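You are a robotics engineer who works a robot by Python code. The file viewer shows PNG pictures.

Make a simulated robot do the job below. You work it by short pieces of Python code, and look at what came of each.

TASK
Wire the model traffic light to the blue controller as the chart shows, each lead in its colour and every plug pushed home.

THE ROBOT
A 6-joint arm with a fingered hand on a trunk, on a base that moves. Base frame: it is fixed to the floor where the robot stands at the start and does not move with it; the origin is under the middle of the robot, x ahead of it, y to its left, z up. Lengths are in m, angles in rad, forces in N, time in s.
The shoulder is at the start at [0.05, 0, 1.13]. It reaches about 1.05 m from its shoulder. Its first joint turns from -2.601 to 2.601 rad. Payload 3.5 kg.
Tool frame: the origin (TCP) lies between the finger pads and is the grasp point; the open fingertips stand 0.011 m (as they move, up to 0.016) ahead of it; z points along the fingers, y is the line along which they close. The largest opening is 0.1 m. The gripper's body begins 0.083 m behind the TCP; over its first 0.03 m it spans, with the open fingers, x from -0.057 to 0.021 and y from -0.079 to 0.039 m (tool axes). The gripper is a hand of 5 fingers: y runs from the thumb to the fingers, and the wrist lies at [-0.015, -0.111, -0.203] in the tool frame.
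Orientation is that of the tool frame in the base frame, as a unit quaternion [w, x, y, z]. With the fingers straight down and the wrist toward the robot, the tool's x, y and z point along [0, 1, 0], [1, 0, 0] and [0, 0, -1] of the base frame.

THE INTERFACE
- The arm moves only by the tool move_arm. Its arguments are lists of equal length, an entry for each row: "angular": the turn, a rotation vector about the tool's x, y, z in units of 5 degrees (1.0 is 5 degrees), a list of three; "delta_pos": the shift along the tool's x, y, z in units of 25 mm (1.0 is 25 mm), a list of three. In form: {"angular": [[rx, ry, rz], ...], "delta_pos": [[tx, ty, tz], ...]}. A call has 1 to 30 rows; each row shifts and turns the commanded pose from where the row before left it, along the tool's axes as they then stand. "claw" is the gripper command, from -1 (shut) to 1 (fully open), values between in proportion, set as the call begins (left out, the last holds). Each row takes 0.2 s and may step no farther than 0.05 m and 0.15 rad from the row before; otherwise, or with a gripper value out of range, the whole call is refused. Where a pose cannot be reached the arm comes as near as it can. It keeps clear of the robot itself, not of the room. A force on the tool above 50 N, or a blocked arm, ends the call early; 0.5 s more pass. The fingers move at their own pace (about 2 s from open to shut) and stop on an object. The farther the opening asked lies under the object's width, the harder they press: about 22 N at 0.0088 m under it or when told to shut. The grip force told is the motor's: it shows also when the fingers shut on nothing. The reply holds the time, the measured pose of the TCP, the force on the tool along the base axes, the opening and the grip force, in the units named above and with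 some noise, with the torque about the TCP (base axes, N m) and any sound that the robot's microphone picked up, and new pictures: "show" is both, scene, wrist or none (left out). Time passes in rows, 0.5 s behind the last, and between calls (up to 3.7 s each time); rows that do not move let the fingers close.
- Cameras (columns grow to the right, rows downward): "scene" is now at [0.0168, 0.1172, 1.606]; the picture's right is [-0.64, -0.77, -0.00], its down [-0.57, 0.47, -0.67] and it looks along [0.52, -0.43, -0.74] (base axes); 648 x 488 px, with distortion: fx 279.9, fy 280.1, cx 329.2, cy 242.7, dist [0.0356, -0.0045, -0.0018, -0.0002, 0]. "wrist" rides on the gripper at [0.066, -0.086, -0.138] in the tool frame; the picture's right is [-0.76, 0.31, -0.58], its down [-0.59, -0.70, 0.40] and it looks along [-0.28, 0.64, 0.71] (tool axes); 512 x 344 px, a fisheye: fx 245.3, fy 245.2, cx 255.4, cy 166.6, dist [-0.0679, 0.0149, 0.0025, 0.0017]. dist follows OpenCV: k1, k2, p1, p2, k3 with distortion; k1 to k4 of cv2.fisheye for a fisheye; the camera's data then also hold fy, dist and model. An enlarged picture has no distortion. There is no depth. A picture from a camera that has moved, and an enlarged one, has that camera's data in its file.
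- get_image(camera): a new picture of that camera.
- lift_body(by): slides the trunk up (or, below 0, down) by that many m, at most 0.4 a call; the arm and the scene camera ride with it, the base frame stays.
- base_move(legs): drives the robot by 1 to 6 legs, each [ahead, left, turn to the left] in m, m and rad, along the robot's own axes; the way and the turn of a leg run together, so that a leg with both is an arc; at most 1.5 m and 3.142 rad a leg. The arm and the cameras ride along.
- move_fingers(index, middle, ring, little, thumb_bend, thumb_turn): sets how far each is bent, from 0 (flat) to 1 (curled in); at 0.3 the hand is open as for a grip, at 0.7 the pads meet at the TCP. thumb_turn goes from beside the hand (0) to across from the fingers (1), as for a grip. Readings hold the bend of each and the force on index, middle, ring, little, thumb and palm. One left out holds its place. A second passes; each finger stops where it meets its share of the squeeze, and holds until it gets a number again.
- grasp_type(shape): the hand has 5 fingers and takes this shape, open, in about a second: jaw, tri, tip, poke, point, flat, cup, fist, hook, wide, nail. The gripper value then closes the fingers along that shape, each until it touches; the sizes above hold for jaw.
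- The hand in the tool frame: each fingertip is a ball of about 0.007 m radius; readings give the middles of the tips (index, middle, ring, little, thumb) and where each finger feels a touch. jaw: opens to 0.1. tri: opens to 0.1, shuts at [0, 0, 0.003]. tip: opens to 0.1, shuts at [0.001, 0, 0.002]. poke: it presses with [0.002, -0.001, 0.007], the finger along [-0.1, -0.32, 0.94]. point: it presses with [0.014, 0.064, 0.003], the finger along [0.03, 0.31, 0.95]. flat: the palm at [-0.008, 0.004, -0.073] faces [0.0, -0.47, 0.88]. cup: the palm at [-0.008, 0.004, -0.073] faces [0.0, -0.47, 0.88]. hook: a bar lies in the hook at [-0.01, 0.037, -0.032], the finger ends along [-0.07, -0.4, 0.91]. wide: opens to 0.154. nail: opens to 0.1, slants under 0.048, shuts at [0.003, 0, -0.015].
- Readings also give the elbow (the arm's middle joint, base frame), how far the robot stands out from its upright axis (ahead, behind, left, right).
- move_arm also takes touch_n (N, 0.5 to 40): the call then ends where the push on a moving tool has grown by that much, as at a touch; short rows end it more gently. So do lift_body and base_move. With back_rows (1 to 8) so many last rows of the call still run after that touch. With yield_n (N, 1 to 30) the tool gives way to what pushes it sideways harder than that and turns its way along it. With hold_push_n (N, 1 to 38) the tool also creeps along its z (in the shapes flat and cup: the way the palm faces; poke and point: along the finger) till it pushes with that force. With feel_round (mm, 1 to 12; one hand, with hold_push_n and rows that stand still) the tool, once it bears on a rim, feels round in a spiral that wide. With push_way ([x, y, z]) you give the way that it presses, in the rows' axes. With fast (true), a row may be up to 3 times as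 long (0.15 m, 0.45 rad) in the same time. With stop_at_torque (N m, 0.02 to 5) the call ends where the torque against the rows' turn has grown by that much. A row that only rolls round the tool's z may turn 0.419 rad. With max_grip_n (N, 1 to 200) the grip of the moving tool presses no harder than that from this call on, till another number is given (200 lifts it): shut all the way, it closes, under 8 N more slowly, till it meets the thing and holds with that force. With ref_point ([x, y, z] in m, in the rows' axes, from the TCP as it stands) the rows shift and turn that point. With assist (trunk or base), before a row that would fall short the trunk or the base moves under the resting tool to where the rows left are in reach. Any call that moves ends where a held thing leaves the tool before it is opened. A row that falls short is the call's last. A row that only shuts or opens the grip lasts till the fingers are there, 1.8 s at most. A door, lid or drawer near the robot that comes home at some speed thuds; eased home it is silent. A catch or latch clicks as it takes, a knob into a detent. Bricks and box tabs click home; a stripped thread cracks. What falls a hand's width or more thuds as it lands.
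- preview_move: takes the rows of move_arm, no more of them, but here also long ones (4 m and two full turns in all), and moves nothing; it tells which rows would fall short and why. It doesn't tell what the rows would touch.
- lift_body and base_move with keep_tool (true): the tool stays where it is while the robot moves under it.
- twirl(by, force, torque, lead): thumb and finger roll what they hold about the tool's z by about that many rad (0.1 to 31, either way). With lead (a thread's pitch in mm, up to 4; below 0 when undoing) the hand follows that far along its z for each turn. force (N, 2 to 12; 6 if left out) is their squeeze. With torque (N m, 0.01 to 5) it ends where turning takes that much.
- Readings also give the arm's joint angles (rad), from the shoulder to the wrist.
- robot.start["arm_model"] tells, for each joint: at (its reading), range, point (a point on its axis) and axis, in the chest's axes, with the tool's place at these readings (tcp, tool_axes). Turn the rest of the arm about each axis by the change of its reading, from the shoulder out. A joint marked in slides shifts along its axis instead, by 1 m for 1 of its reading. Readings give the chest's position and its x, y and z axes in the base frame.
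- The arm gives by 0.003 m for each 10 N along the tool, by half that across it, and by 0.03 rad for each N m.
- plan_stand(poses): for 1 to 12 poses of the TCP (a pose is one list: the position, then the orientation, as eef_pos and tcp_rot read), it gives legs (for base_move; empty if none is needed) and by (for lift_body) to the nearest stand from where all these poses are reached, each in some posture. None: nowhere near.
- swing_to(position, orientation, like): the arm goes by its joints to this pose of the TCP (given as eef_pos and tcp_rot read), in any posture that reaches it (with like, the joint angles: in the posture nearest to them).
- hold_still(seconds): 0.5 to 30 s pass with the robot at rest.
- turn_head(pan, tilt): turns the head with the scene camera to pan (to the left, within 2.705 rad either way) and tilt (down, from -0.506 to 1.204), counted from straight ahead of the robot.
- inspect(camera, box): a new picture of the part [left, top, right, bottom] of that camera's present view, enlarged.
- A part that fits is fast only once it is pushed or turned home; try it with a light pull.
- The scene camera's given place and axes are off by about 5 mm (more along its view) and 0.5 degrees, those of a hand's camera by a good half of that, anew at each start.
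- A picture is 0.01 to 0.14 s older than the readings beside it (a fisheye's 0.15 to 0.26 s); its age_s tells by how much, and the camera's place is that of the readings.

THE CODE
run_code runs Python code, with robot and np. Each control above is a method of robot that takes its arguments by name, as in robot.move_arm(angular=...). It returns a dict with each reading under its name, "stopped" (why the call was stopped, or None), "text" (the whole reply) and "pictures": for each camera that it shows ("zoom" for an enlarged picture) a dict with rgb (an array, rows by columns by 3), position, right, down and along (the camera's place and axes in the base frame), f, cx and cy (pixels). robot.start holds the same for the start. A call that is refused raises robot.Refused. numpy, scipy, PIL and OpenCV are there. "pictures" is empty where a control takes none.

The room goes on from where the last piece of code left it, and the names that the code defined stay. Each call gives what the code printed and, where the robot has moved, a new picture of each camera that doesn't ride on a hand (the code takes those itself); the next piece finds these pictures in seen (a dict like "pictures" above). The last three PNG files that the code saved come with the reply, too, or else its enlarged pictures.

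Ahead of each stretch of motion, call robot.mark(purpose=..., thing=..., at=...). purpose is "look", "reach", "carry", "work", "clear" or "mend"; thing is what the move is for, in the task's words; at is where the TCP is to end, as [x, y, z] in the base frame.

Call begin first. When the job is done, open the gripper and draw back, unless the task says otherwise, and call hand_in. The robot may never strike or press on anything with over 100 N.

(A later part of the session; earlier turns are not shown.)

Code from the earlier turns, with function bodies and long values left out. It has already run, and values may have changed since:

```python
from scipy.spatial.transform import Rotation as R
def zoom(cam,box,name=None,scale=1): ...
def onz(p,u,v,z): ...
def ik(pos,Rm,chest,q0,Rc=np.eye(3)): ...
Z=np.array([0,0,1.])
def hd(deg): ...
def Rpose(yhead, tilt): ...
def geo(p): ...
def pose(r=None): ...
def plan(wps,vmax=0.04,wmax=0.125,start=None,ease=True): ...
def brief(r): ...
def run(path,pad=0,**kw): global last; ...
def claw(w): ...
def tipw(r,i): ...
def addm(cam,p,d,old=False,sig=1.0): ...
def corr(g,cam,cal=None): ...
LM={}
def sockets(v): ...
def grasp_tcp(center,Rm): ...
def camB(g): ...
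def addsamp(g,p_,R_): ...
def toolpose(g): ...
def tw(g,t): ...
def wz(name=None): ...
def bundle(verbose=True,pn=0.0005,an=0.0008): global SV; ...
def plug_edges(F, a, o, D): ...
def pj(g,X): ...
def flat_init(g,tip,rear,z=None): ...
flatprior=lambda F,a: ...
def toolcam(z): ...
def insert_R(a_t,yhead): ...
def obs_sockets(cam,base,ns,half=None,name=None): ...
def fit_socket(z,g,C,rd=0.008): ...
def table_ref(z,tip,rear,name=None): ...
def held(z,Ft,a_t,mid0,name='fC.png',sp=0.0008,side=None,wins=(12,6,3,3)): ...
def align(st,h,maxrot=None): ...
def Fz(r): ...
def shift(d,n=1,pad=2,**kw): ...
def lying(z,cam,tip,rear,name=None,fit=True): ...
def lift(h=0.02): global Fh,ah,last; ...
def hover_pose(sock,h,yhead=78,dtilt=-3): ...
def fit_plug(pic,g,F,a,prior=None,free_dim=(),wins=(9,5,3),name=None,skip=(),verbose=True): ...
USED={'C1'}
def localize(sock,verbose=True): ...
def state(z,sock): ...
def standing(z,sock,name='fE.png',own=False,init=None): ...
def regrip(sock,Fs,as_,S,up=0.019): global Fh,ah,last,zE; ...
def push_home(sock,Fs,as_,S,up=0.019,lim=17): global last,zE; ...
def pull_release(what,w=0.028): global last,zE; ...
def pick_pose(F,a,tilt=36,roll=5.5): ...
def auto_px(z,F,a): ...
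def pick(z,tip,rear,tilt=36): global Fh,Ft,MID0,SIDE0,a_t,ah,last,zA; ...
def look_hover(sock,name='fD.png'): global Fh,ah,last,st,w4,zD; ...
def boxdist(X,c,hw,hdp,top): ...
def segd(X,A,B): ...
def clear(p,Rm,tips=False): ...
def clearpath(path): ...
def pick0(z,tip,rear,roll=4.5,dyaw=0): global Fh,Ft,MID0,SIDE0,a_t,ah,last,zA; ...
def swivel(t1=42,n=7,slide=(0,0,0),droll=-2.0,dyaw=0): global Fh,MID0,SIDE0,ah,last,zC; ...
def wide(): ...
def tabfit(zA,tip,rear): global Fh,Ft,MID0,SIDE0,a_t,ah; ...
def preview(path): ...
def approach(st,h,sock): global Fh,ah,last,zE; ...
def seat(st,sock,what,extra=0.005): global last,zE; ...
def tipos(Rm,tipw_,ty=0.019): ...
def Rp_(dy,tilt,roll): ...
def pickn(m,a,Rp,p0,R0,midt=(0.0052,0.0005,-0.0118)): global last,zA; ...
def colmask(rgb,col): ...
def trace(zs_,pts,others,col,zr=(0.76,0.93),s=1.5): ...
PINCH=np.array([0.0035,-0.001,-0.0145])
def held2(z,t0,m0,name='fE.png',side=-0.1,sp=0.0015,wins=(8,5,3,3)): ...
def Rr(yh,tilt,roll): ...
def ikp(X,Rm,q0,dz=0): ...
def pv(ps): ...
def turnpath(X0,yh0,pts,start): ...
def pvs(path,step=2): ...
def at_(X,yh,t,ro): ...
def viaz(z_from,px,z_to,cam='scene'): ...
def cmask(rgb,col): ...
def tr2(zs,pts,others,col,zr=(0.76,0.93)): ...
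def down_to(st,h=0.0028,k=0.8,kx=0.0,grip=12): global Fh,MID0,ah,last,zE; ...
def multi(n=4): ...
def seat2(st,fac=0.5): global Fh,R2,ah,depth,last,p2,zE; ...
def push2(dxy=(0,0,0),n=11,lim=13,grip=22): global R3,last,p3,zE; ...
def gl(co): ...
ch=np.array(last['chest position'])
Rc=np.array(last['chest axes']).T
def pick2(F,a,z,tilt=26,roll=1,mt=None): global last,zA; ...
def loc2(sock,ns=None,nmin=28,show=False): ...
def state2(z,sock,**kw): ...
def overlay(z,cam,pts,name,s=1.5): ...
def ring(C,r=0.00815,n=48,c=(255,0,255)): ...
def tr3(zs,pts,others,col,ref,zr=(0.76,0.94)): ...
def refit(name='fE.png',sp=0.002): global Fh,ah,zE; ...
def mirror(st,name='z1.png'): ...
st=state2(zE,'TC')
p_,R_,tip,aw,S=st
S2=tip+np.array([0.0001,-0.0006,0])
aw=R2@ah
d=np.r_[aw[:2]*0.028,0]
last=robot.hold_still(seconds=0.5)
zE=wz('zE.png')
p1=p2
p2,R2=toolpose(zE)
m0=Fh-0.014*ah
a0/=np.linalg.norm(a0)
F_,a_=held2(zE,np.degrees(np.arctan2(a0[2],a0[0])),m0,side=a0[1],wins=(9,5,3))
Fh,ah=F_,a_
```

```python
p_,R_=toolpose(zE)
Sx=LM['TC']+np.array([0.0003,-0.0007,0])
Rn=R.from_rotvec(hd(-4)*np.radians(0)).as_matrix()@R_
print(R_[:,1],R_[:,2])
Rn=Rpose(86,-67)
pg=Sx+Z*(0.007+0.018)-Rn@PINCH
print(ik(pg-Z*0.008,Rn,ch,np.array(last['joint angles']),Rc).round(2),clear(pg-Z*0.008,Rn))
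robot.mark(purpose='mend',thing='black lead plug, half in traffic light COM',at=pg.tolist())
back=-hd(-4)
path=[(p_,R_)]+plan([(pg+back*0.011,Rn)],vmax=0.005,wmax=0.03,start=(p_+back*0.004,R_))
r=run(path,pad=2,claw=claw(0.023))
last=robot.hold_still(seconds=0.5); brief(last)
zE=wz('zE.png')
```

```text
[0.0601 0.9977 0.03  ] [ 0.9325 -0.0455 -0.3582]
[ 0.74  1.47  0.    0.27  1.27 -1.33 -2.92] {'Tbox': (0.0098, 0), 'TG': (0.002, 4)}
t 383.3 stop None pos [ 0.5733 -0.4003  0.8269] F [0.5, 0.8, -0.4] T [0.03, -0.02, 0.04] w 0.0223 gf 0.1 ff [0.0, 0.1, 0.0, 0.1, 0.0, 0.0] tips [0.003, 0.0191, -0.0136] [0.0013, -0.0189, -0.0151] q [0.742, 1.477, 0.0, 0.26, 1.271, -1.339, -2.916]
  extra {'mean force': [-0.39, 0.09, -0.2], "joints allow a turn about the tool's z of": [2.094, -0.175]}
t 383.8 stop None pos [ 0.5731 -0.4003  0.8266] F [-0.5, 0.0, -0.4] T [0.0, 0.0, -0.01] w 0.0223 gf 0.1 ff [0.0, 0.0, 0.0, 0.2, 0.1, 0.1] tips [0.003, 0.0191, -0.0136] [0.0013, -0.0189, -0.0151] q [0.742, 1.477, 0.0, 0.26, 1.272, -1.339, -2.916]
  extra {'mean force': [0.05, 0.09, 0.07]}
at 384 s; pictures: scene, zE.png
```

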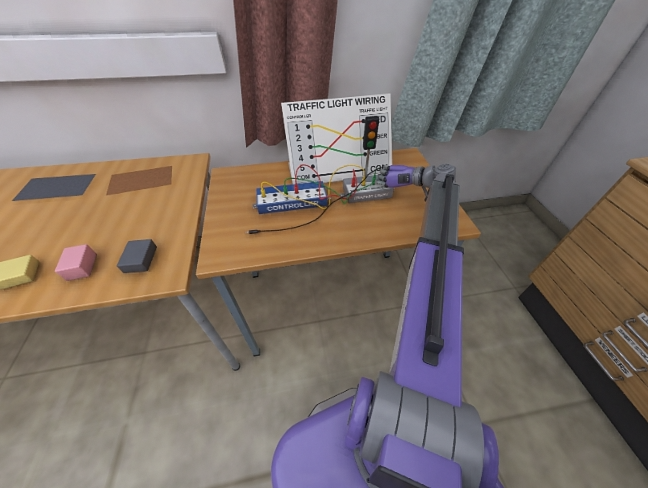

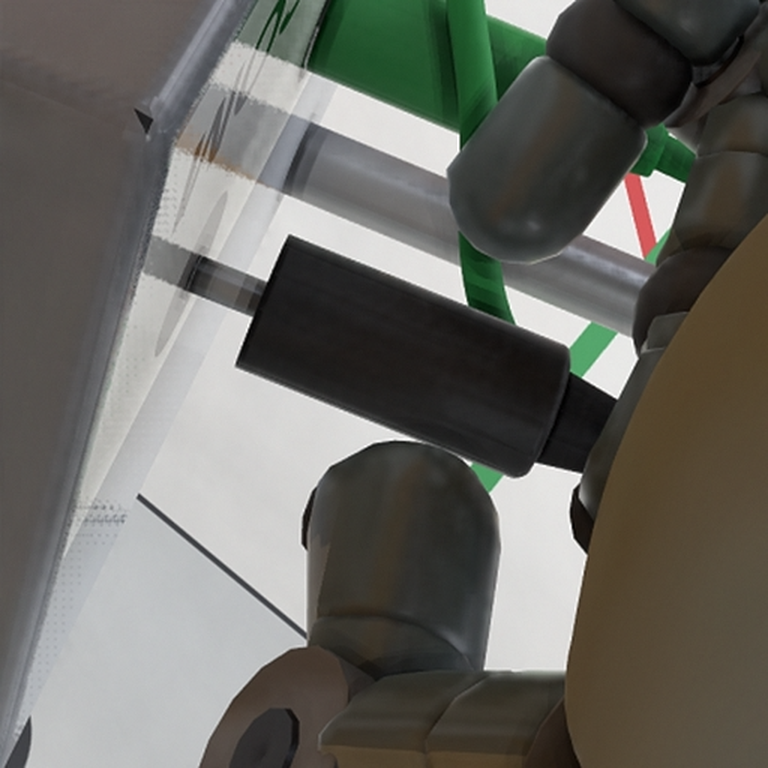

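```python
g=corr(geo(zE),'wrist'); p_,R_=toolpose(zE)
def on_vert(g,px,X):
    # point on the pixel's ray nearest to the vertical through X
    o=g['position']; d=onz(g,px[0]/1.5,px[1]/1.5,o[2]+0.05)-o
    if d@(X-o)<0: d=-d
    t=(X-o)[:2]@d[:2]/(d[:2]@d[:2]); return o+t*d
foot=on_vert(g,(196,272),LM['TC']); fr=on_vert(g,(262,302),LM['TC']); top=on_vert(g,(545,410),LM['TC'])
print(foot,fr,top,R_.T@(0.5*(fr+top)-p_))
Xg=fr+(top-fr)*(0.018/0.028)
pg=Xg-R_@np.array([0.0035,-0.0003,-0.0150]); print((pg-p_)*1000,clear(pg,R_))
path=plan([(pg,R_)],vmax=0.004,start=(p_,R_))
r=run(path,touch_n=3)
zD=wz('zD.png')
if not r['stopped']:
    last=robot.move_arm(angular=[[0,0,0]]*7,delta_pos=[[0,0,0]]*7,claw=-1,max_grip_n=14); brief(last)
    zE=wz('zE.png')
```

```text
[ 0.5668 -0.401   0.8066] [ 0.5669 -0.4011  0.8132] [ 0.5666 -0.4004  0.8405] [ 0.004  -0.0001 -0.0068]
[ 7.3032 -0.1935  0.3004] {'Tbox': (0.0181, 0), 'TG': (0.0042, 1)}
t 384.7 stop None pos [ 0.582  -0.399   0.8266] F [-0.6, 0.7, -0.1] T [0.0, -0.02, -0.02] w 0.0227 gf 0.0 ff [0.1, 0.1, 0.0, 0.1, 0.0, 0.0] tips [0.003, 0.0191, -0.0136] [0.0013, -0.0189, -0.0151] q [0.735, 1.477, 0.0, 0.265, 1.271, -1.333, -2.913]
  extra {"joints allow a turn about the tool's z of": [2.094, -0.175]}
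t 387.0 stop None pos [ 0.5815 -0.3982  0.8287] F [-0.3, 5.6, 3.0] T [0.23, 0.02, -0.11] w 0.0059 gf 14.0 ff [18.5, 0.0, 0.0, 0.0, 13.5, 0.0] tips [0.0118, 0.0093, -0.0144] [0.0032, -0.0115, -0.0153] q [0.733, 1.478, 0.0, 0.265, 1.272, -1.332, -2.904]
  extra {'mean force': [0.41, 2.66, 1.85], 'touch': [[0.014, 0.0049, -0.0112], None, None, None, [0.0045, -0.0053, -0.0137]], "joints allow a turn about the tool's z of": [2.094, -0.175]}
at 387 s; pictures: scene, zD.png, zE.png
```

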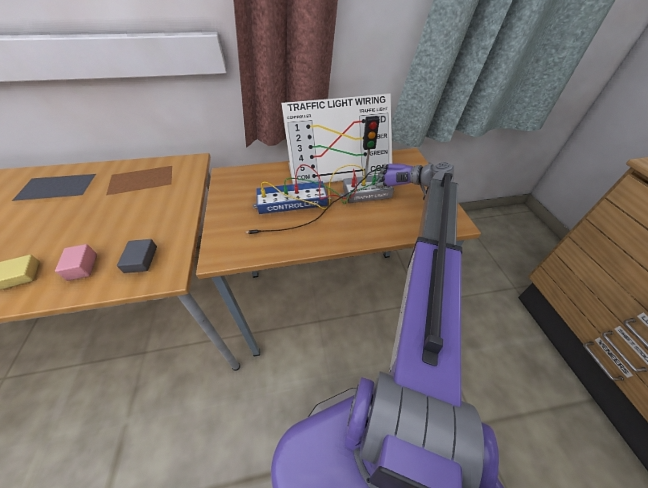

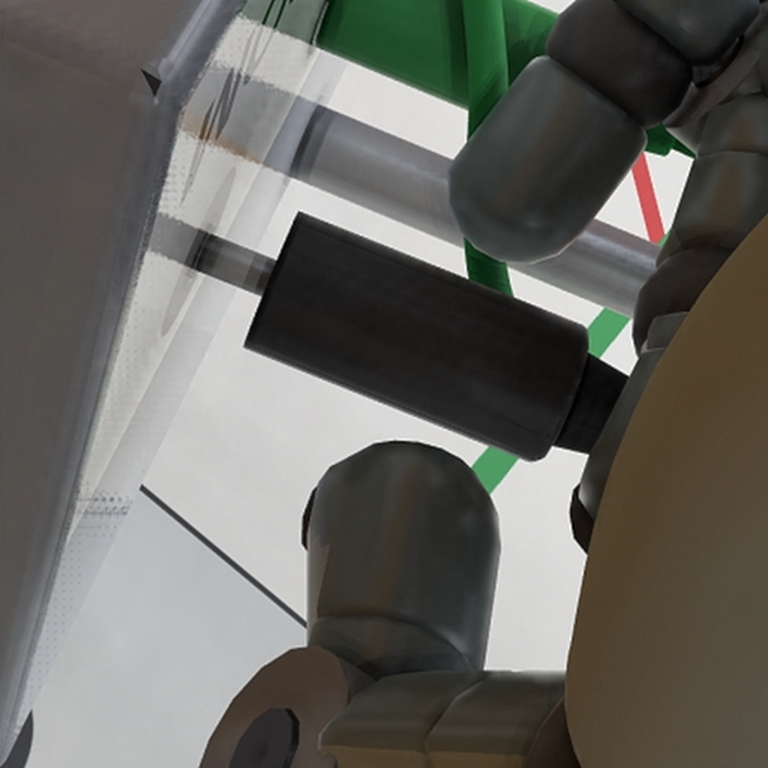

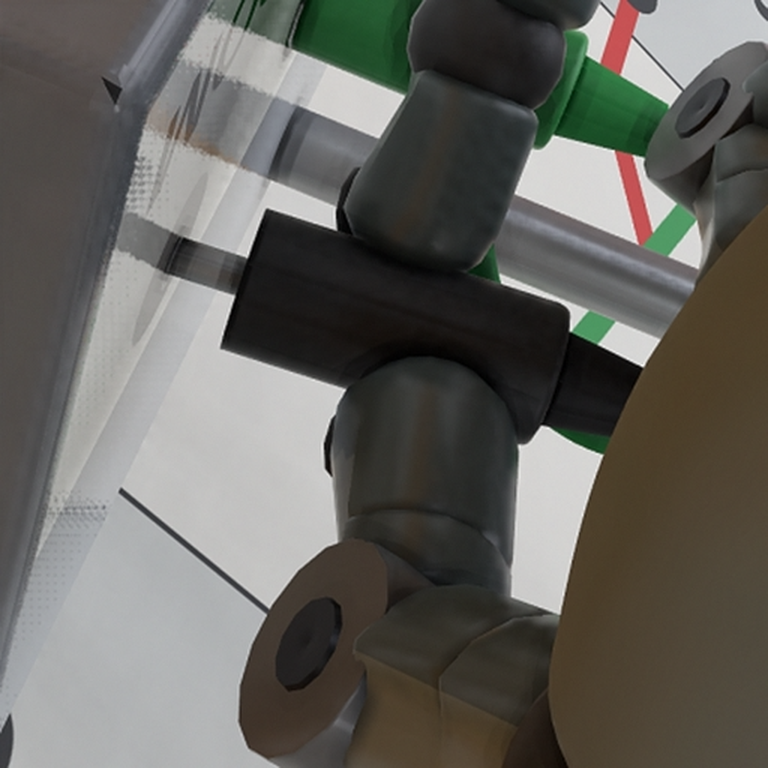

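```python
robot.mark(purpose='work',thing='black lead plug into traffic light COM',at=(pose()[0]-Z*0.008).tolist())
p2,R2=toolpose(zE)
path=[(p2,R2)]+[(p2-Z*0.0013*i,R2) for i in range(1,11)]
r=run(path,touch_n=12)
last=robot.hold_still(seconds=0.5); brief(last)
zE=wz('zE.png'); p3,R3=toolpose(zE); print('moved',(p3-p2)*1000)
```

```text
t 389.5 stop None pos [ 0.5782 -0.3987  0.8191] F [-3.2, 2.7, 11.7] T [0.16, 0.17, -0.06] w 0.0054 gf 14.0 ff [18.1, 0.0, 0.1, 0.2, 15.2, 0.0] tips [0.0114, 0.0078, -0.0171] [-0.0005, -0.009, -0.0153] q [0.737, 1.466, 0.0, 0.265, 1.272, -1.332, -2.916]
  extra {'touch': [[0.0134, 0.0058, -0.0106], None, None, None, [0.0021, -0.0054, -0.0111]], "joints allow a turn about the tool's z of": [2.094, -0.175]}
t 390.0 stop None pos [ 0.5782 -0.3987  0.8191] F [-4.7, 2.9, 10.9] T [0.16, 0.18, -0.03] w 0.0049 gf 14.4 ff [18.1, 0.0, 0.0, 0.0, 15.4, 0.1] tips [0.0114, 0.0078, -0.0171] [-0.0005, -0.009, -0.0153] q [0.737, 1.466, 0.0, 0.265, 1.272, -1.332, -2.916]
  extra {'mean force': [-3.83, 3.28, 11.2], 'touch': [[0.0131, 0.0051, -0.01], None, None, None, [0.0019, -0.0046, -0.0116]]}
moved [ -2.3828  -0.7062 -10.9254]
at 390 s; pictures: scene, zE.png
```

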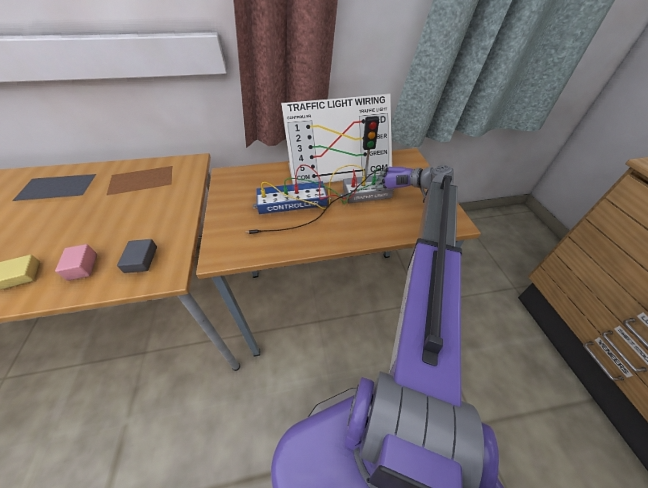

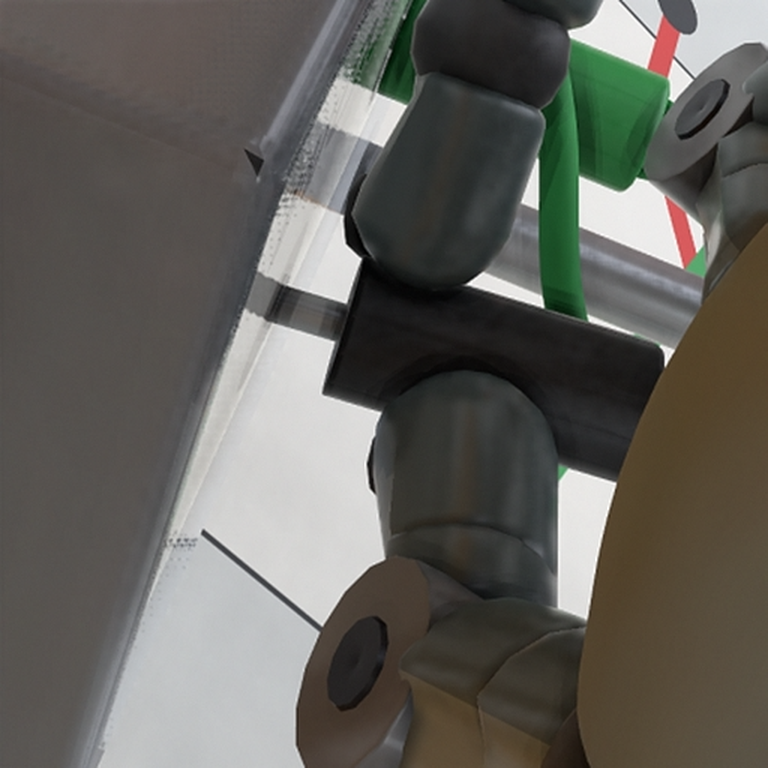

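```python
p_,R_=p3,R3
Rn=Rpose(87,-68)
pg=np.array([0.5668,-0.4008,0.8132+0.019])-Rn@np.array([0.0035,-0.0003,-0.0135])
print((pg-p_)*1000)
robot.mark(purpose='mend',thing='black lead plug, half in traffic light COM',at=pg.tolist())
last=robot.move_arm(angular=[[0,0,0]]*2,delta_pos=[((R_.T@(Z*0.002))/0.025).tolist(),[0,0,0]],claw=claw(0.021)); brief(last)
zD=wz(None); p_,R_=toolpose(zD)
path=plan([(pg,Rn)],vmax=0.005,wmax=0.03,start=(p_,R_))
r=run(path)
last=robot.hold_still(seconds=0.5); brief(last)
zE=wz('zE.png')
```

```text
[ 2.6144 -3.27   12.1551]
t 391.0 stop None pos [ 0.5814 -0.4001  0.8162] F [-0.5, 0.4, 0.1] T [-0.02, 0.01, 0.0] w 0.0154 gf 0.2 ff [0.1, 0.0, 0.1, 0.0, 0.0, 0.1] tips [0.0101, 0.0144, -0.0154] [-0.0002, -0.0164, -0.0152] q [0.737, 1.464, 0.0, 0.267, 1.271, -1.33, -2.92]
  extra {"joints allow a turn about the tool's z of": [2.094, -0.175]}
t 392.6 stop None pos [ 0.5829 -0.4021  0.8304] F [-0.2, -0.2, -1.3] T [-0.02, -0.01, 0.0] w 0.0206 gf 0.0 ff [0.0, 0.0, 0.0, 0.0, 0.0, 0.1] tips [0.0024, 0.0181, -0.0142] [0.0023, -0.0178, -0.0153] q [0.738, 1.48, 0.0, 0.271, 1.276, -1.349, -2.932]
  extra {"joints allow a turn about the tool's z of": [2.269, -0.175]}
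t 393.1 stop None pos [ 0.5829 -0.4021  0.8304] F [-0.7, 0.1, -1.3] T [0.01, -0.02, 0.04] w 0.0206 gf 0.1 ff [0.1, 0.0, 0.0, 0.0, 0.0, 0.0] tips [0.0024, 0.0181, -0.0142] [0.0023, -0.0178, -0.0153] q [0.738, 1.48, 0.0, 0.271, 1.276, -1.349, -2.932]
  extra {'mean force': [-0.24, -0.42, -1.02]}
at 393 s; pictures: scene, zE.png
```

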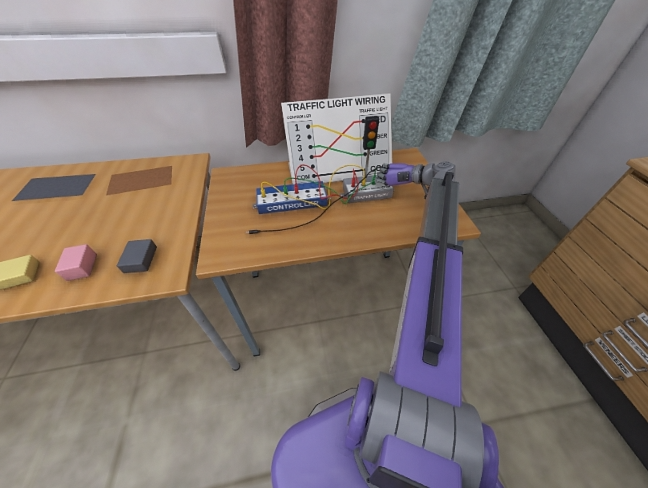

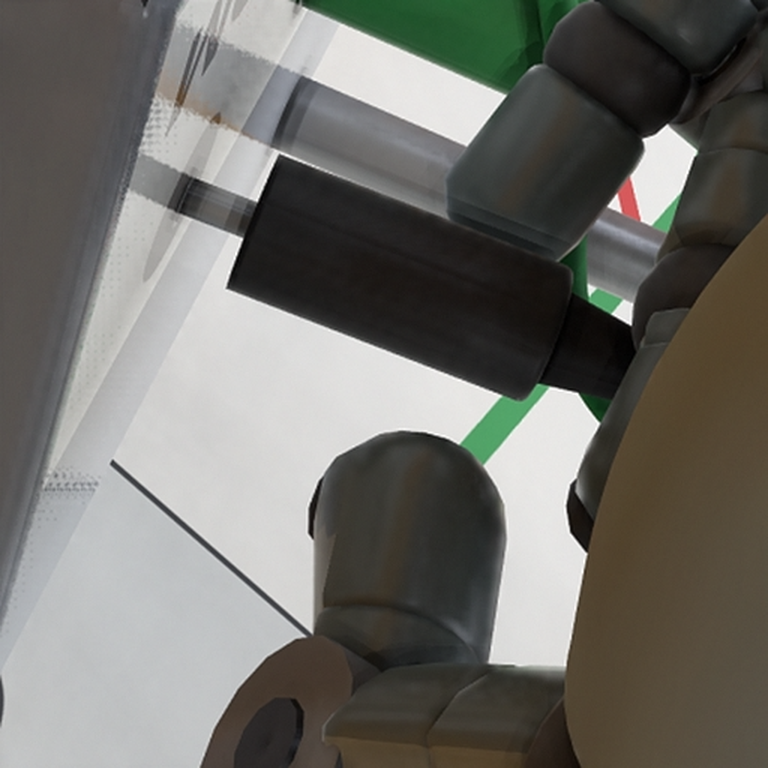

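```python
g=corr(geo(zE),'wrist'); p_,R_=toolpose(zE)
foot=on_vert(g,(183,196),LM['TC']); fr=on_vert(g,(253,222),LM['TC']); top=on_vert(g,(546,333),LM['TC'])
print(foot,fr,top,'in tool',R_.T@(fr+(top-fr)*0.66-p_),'reading-toolpose',pose()[0]-p_)
F_,a_,_=fit_plug(zE,toolcam(zE),R_.T@(fr-p_),R_.T@(-Z),lambda F,a:np.r_[(a-R_.T@(-Z))/0.05],name='fE.png',skip=('t',),wins=(5,3,2))
print('by width',F_-0.0185*a_)
```

```text
[ 0.5669 -0.401   0.8057] [ 0.5667 -0.4007  0.8123] [ 0.5661 -0.3996  0.84  ] in tool [ 0.0055  0.003  -0.0138] reading-toolpose [ 0.0019  0.0018 -0.    ]
fit n 69 of 73 rms 0.92
by width [ 0.0046  0.0043 -0.0121]
at 393 s; pictures: fE.png
```

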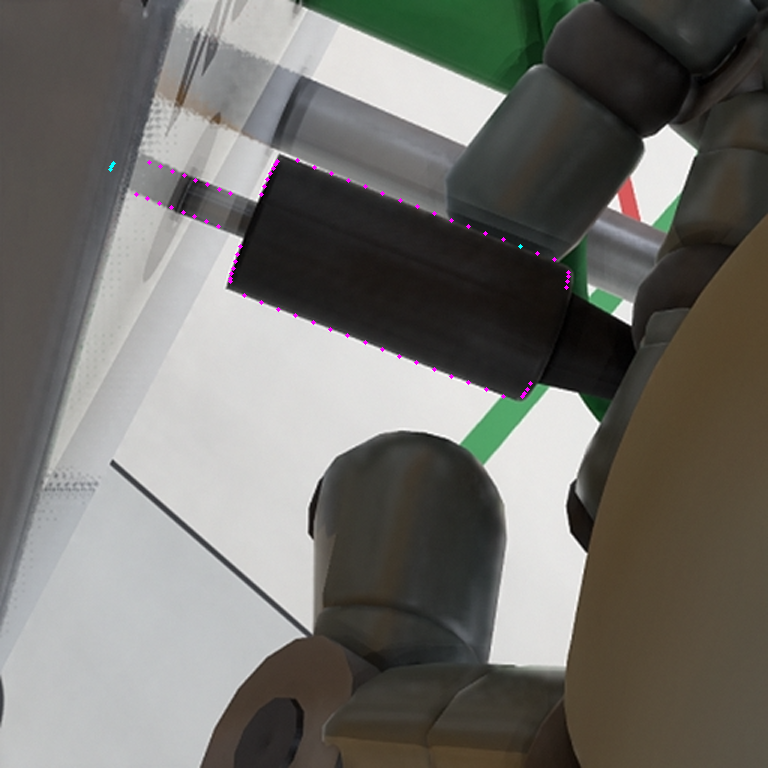

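```python
d=R_@np.array([0.0012,0.0042,0.0003])
r=shift(d,n=2,pad=0)
zD=wz('zD.png')
last=robot.move_arm(angular=[[0,0,0]]*7,delta_pos=[[0,0,0]]*7,claw=-1,max_grip_n=5); brief(last)
zE=wz('zE.png')
```

```text
t 394.1 stop None pos [ 0.5812 -0.3976  0.828 ] F [-0.9, -0.2, -0.2] T [0.01, -0.01, 0.04] w 0.0203 gf 0.0 ff [0.0, 0.0, 0.0, 0.0, 0.0, 0.1] tips [0.0025, 0.0175, -0.0132] [0.0023, -0.0178, -0.0153] q [0.735, 1.48, 0.0, 0.267, 1.276, -1.346, -2.932]
  extra {"joints allow a turn about the tool's z of": [2.269, -0.175]}
t 396.9 stop None pos [ 0.5811 -0.3976  0.8282] F [-0.1, -0.7, 0.4] T [0.0, 0.02, 0.01] w 0.0066 gf 5.0 ff [5.5, 0.0, 0.0, 0.0, 6.6, 0.0] tips [0.0047, 0.0112, -0.0142] [0.0023, -0.0123, -0.0144] q [0.735, 1.48, 0.0, 0.267, 1.276, -1.346, -2.932]
  extra {'mean force': [-0.16, -0.5, 0.09], 'touch': [[0.0041, 0.0064, -0.0143], None, None, None, [0.0022, -0.0069, -0.0145]], "joints allow a turn about the tool's z of": [2.269, -0.175]}
at 397 s; pictures: scene, zD.png, zE.png
```

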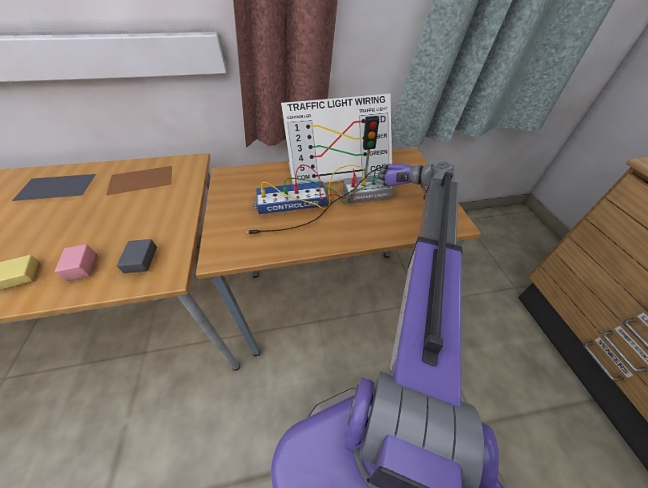

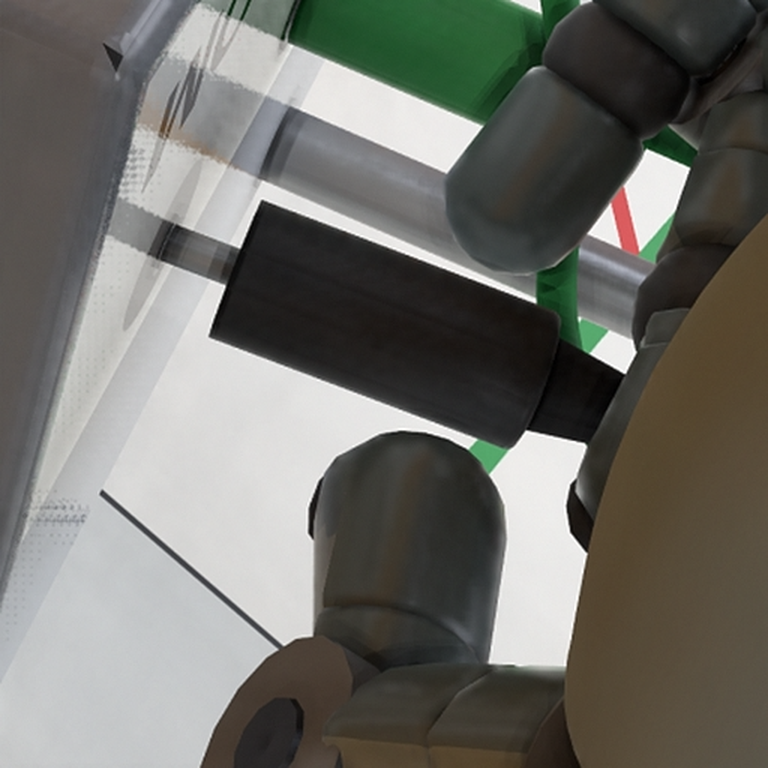

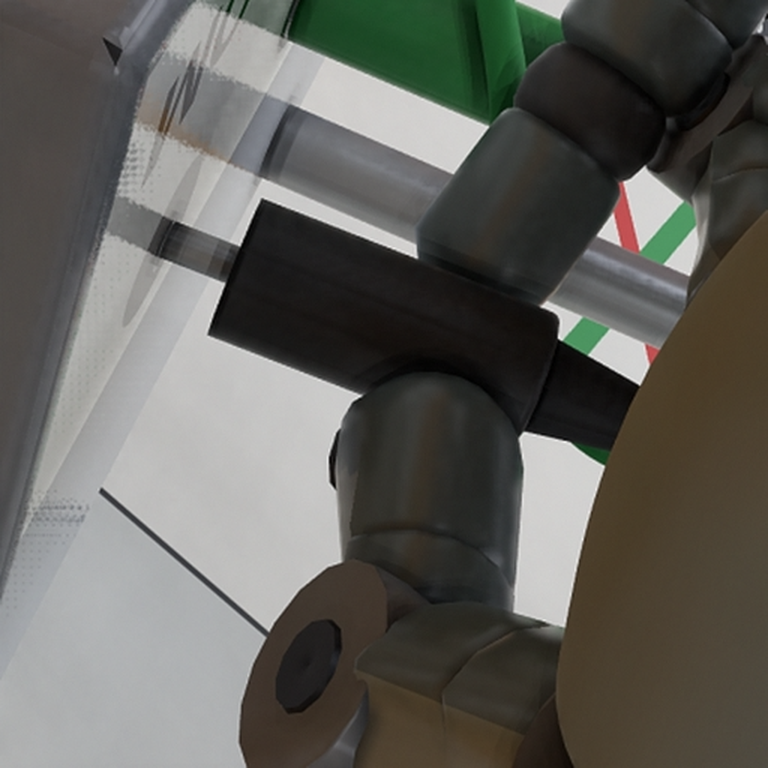

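```python
robot.mark(purpose='work',thing='black lead plug into traffic light COM',at=(pose()[0]-Z*0.008).tolist())
p2,R2=toolpose(zE)
path=[(p2,R2)]+[(p2-Z*z_,R2) for z_ in (0.0005,0.0012,0.0023,0.0036,0.005,0.0064,0.0078,0.0092,0.0106,0.012)]
r=run(path,touch_n=15,max_grip_n=21)
last=robot.hold_still(seconds=0.5); brief(last)
zE=wz('zE.png'); p3,R3=toolpose(zE); print('moved',(p3-p2)*1000)
z1=zoom('wrist',[206,170,266,230],'z1.png',1.5)
```

```text
t 399.4 stop stopped in row 10: the force on the tool changed by as much as was asked; the commanded pose now lies on the row's line, as far along as the tool got pos [ 0.58   -0.3971  0.8271] F [0.0, 0.3, 5.4] T [-0.01, 0.07, -0.02] w 0.0043 gf 20.8 ff [21.7, 0.0, 0.0, 0.0, 21.2, 0.0] tips [0.0052, 0.0092, -0.0154] [0.0014, -0.0112, -0.014] q [0.735, 1.477, 0.0, 0.267, 1.276, -1.346, -2.93]
  extra {'touch': [[0.0044, 0.0052, -0.0143], None, None, None, [0.0006, -0.0071, -0.0141]], "joints allow a turn about the tool's z of": [2.269, 0.0], 'stopped in row 10': "the force on the tool changed by as much as was asked; the commanded pose now lies on the row's line, as far along as the tool got"}
t 399.9 stop None pos [ 0.58   -0.3971  0.8272] F [-1.5, 1.2, 5.2] T [0.08, 0.09, 0.0] w 0.0043 gf 20.8 ff [21.8, 0.1, 0.0, 0.0, 21.1, 0.1] tips [0.0052, 0.0092, -0.0154] [0.0014, -0.0112, -0.014] q [0.735, 1.477, 0.0, 0.267, 1.276, -1.346, -2.932]
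  extra {'mean force': [-0.92, 0.66, 5.22], 'touch': [[0.0042, 0.0055, -0.015], None, None, None, [0.0013, -0.0072, -0.014]]}
moved [-0.2363  0.5923 -2.2872]
at 400 s; pictures: scene, zE.png, z1.png
```

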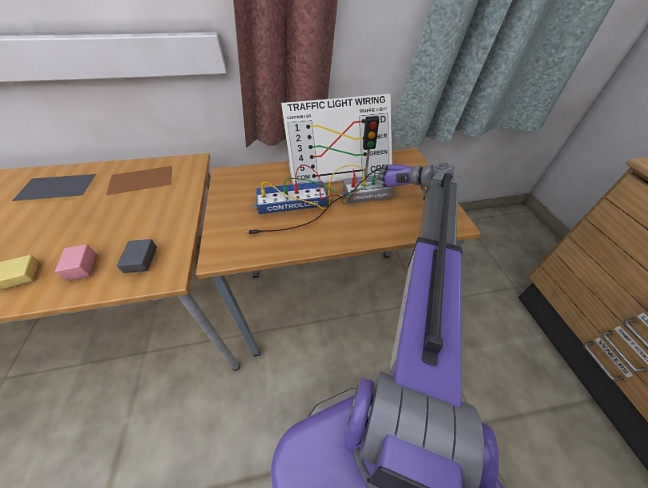

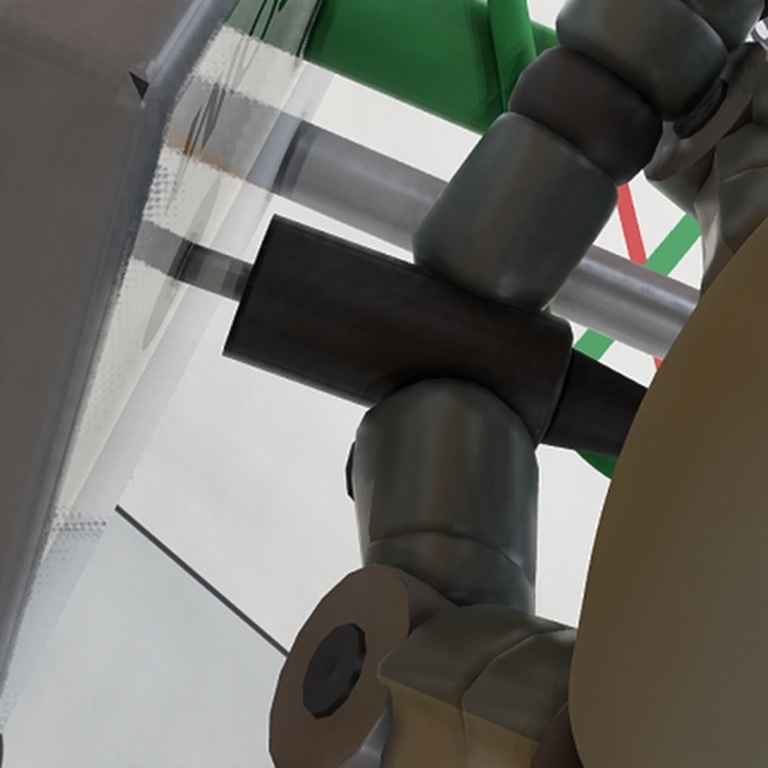

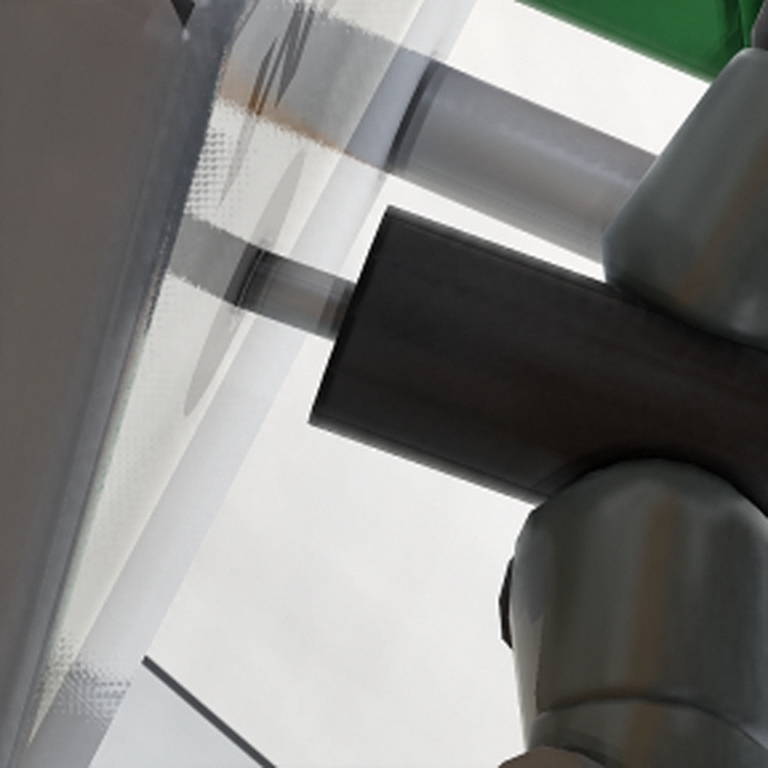

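```python
def leanfit(z,sock,foot_px,fr_px,top_px,name='fE.png'):
    g=corr(geo(z),'wrist')
    foot=on_vert(g,foot_px,LM[sock]); fr=on_vert(g,fr_px,LM[sock]); top=on_vert(g,top_px,LM[sock])
    a0=(fr-top)/np.linalg.norm(fr-top)
    v=foot-g['position']; v[2]=0; v/=np.linalg.norm(v)
    pr=lambda F,a: np.array([((F+a*((foot[2]-F[2])/a[2]))-foot)@v/0.0005, (a@v)/0.15])
    F_,a_,_=fit_plug(z,g,fr,a0,pr,name=name,skip=('t',),wins=(5,3,2))
    print('gap mm',round((F_[2]-foot[2])*1000,1),'top leans deg (x,y)',np.degrees(-a_[:2]).round(1),'picked',np.degrees(-a0[:2]).round(1),'view',v.round(2))
    return F_,a_
Fs,as_=leanfit(zE,'TC',(181,259),(248,283),(553,388))
Fs0,as0=leanfit(zD,'TC',(163,240),(235,268),(538,380),name=None)
```

```text
fit n 56 of 73 rms 0.68
gap mm 6.1 top leans deg (x,y) [0.2 3.8] picked [-2.1  3.7] view [0.88 0.48 0.  ]
fit n 70 of 73 rms 1.04
gap mm 6.6 top leans deg (x,y) [1.1 3.3] picked [-1.5  2.6] view [0.87 0.49 0.  ]
at 400 s; pictures: fE.png
```

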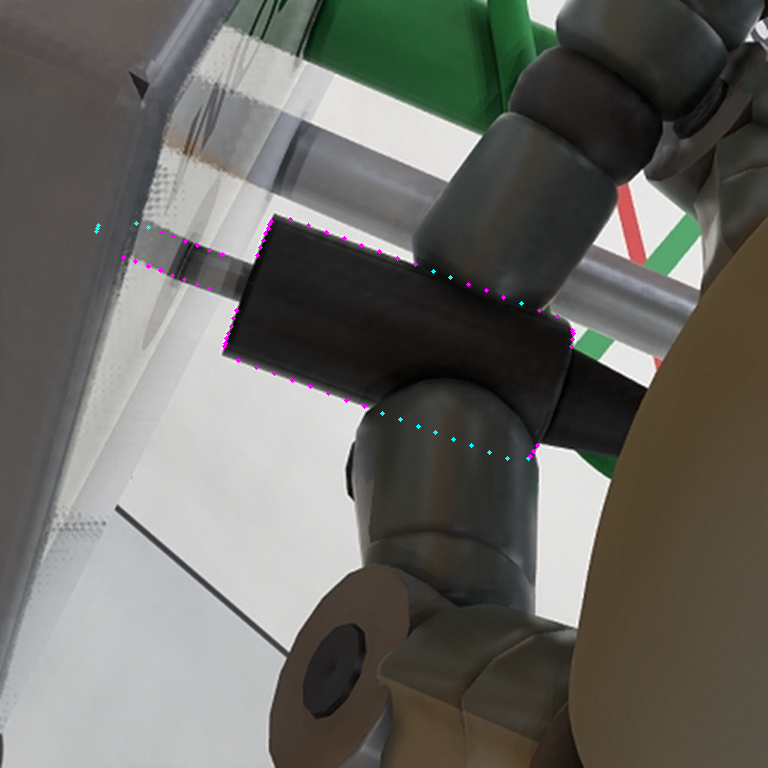

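```python
p2,R2=toolpose(zE)
dxy=np.array([0.0008,-0.0026,0])
path=[(p2,R2),(p2+dxy*0.5,R2),(p2+dxy-Z*0.0003,R2)]+[(p2+dxy-Z*0.0012*i,R2) for i in range(1,11)]
r=run(path,touch_n=14)
last=robot.hold_still(seconds=0.5); brief(last)
zE=wz('zE.png'); p3,R3=toolpose(zE); print('moved',(p3-p2)*1000)
z1=zoom('wrist',[206,170,266,230],'z1.png',1.5)
```

```text
t 402.6 stop None pos [ 0.5813 -0.3991  0.8203] F [-2.5, 1.3, 16.9] T [0.1, 0.25, -0.02] w 0.005 gf 21.7 ff [24.5, 0.0, 0.0, 0.0, 23.2, 0.1] tips [0.004, 0.0092, -0.0159] [0.0001, -0.0119, -0.0135] q [0.737, 1.464, 0.0, 0.271, 1.279, -1.342, -2.941]
  extra {'touch': [[0.0047, 0.0042, -0.0144], None, None, None, [-0.0003, -0.0069, -0.0142]], "joints allow a turn about the tool's z of": [2.269, 0.0], 'heard': 'snap'}
t 403.1 stop None pos [ 0.5812 -0.399   0.8202] F [-1.7, 1.6, 17.7] T [0.08, 0.27, -0.02] w 0.005 gf 20.7 ff [24.6, 0.1, 0.0, 0.0, 23.1, 0.1] tips [0.004, 0.0092, -0.0159] [0.0001, -0.0119, -0.0135] q [0.735, 1.466, 0.0, 0.271, 1.279, -1.344, -2.939]
  extra {'mean force': [-2.33, 1.51, 16.74], 'touch': [[0.004, 0.0047, -0.0149], None, None, None, [-0.0012, -0.007, -0.0134]]}
moved [ 0.7656 -0.7581 -7.5451]
at 403 s; pictures: scene, zE.png, z1.png
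```

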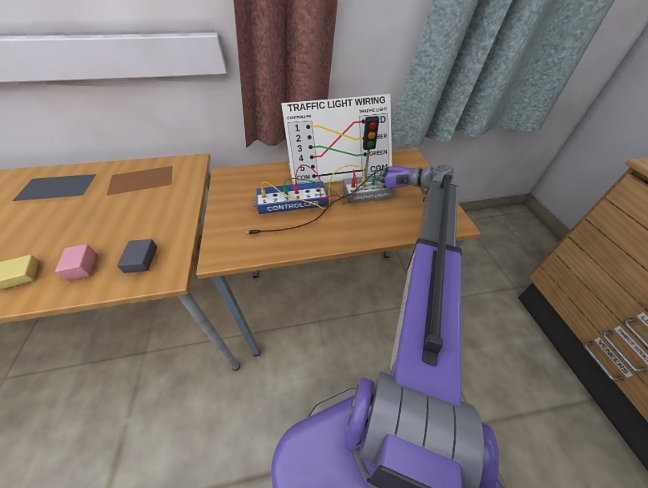

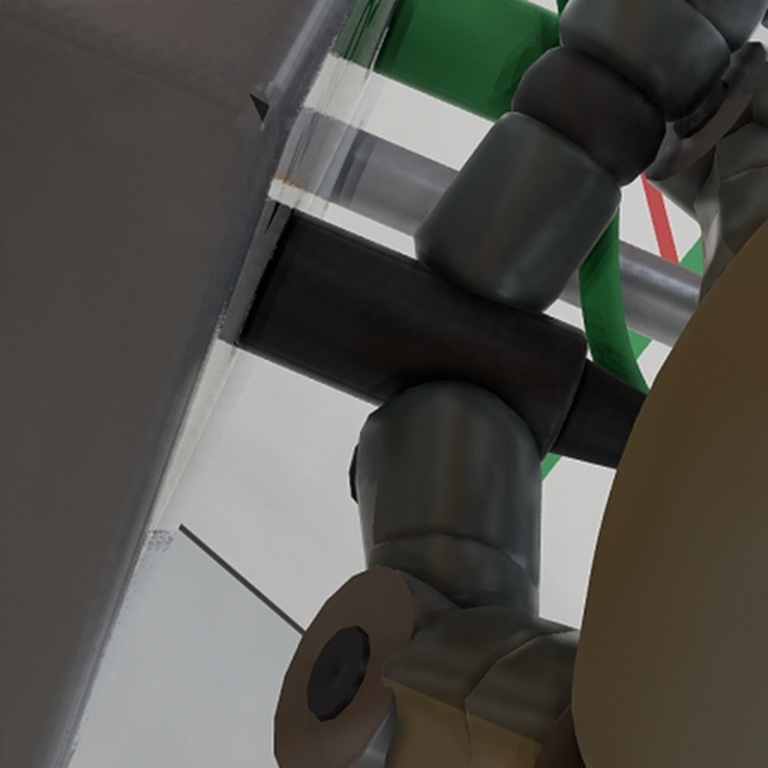

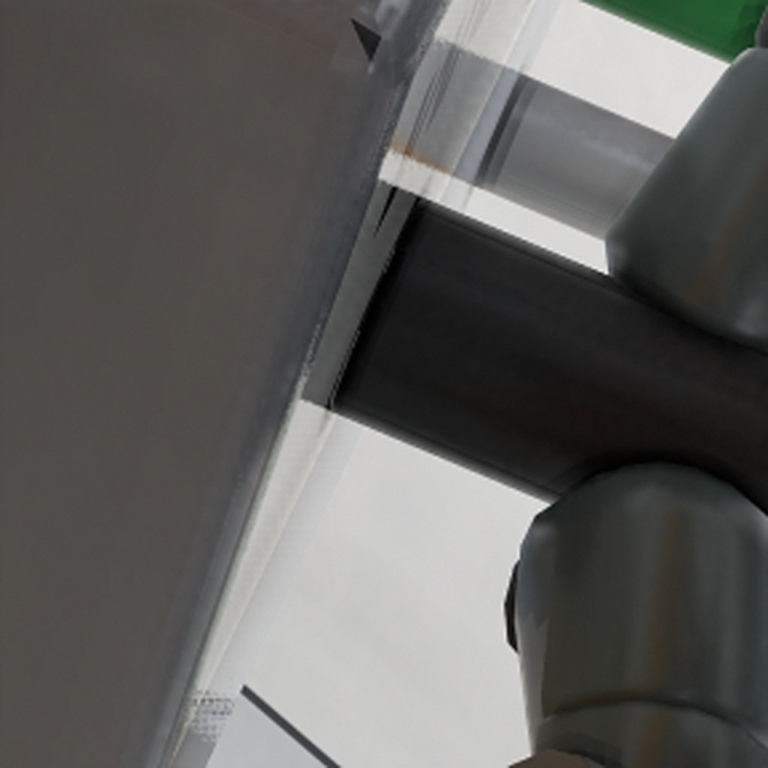

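```python
def pull2(what,k=0.00052,w=0.020):
    global last,zD,zE
    f=last.get('mean force',last['wrist_force'])[2]
    r=shift((0,0,k*f+0.0009),n=3,pad=3)
    for i in range(2):
        fz=Fz(r)
        if fz<-1.6: break
        r=shift((0,0,float(np.clip((fz+2.5)*k,0.0005,0.003))),n=1,pad=3)
    zD=wz('zD.png')
    robot.mark(purpose='clear',thing=what,at=(pose()[0]+np.array([-0.07,0.005,0.045])).tolist())
    last=robot.move_arm(angular=[[0,0,0]],delta_pos=[[0,0,0]],claw=claw(w)); brief(last)
    zE=wz('zE.png')
pull2('black lead plug in traffic light COM')
USED.add('TC')
z1=zoom('wrist',[216,176,246,206],'z1.png',1.5)
```

```text
t 404.3 stop None pos [ 0.5824 -0.3991  0.8238] F [-3.1, 1.9, -0.1] T [0.04, -0.05, -0.02] w 0.0044 gf 21.1 ff [23.5, 0.1, 0.1, 0.1, 20.8, 0.1] tips [0.0056, 0.0095, -0.0163] [0.0021, -0.0123, -0.014] q [0.735, 1.47, 0.0, 0.269, 1.278, -1.344, -2.939]
  extra {'mean force': [-2.87, 2.53, 0.39], 'touch': [[0.0038, 0.0054, -0.0154], None, None, None, [0.0013, -0.0072, -0.0145]], "joints allow a turn about the tool's z of": [2.269, 0.0]}
t 405.2 stop None pos [ 0.582  -0.3996  0.8235] F [-2.4, 3.3, -0.9] T [0.04, -0.08, -0.01] w 0.0044 gf 21.4 ff [23.5, 0.0, 0.0, 0.1, 19.7, 0.0] tips [0.0056, 0.0095, -0.0163] [0.0021, -0.0123, -0.014] q [0.737, 1.471, 0.0, 0.269, 1.278, -1.346, -2.939]
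  extra {'mean force': [-3.12, 3.38, 0.08], 'touch': [[0.0044, 0.005, -0.016], None, None, None, [0.0017, -0.0071, -0.0145]], "joints allow a turn about the tool's z of": [2.269, 0.0]}
t 406.2 stop None pos [ 0.5823 -0.3997  0.8239] F [-2.1, 1.7, 0.4] T [0.03, -0.06, -0.04] w 0.0043 gf 21.2 ff [22.6, 0.0, 0.0, 0.1, 20.3, 0.0] tips [0.0056, 0.0095, -0.0163] [0.0028, -0.0122, -0.0138] q [0.735, 1.471, 0.0, 0.269, 1.278, -1.344, -2.939]
  extra {'mean force': [-2.74, 2.81, -0.04], 'touch': [[0.0037, 0.005, -0.0153], None, None, None, [0.0027, -0.0073, -0.0139]], "joints allow a turn about the tool's z of": [2.269, 0.0]}
t 407.6 stop None pos [ 0.584  -0.4006  0.8264] F [-1.2, -0.7, -0.4] T [0.01, 0.01, 0.06] w 0.0217 gf 0.1 ff [0.1, 0.0, 0.1, 0.0, 0.0, 0.0] tips [0.0031, 0.0185, -0.0142] [0.002, -0.0186, -0.0147] q [0.737, 1.475, 0.0, 0.271, 1.278, -1.346, -2.937]
  extra {'mean force': [-1.58, 0.16, -2.17], "joints allow a turn about the tool's z of": [2.269, 0.0]}
at 408 s; pictures: scene, zD.png, zE.png, z1.png
```

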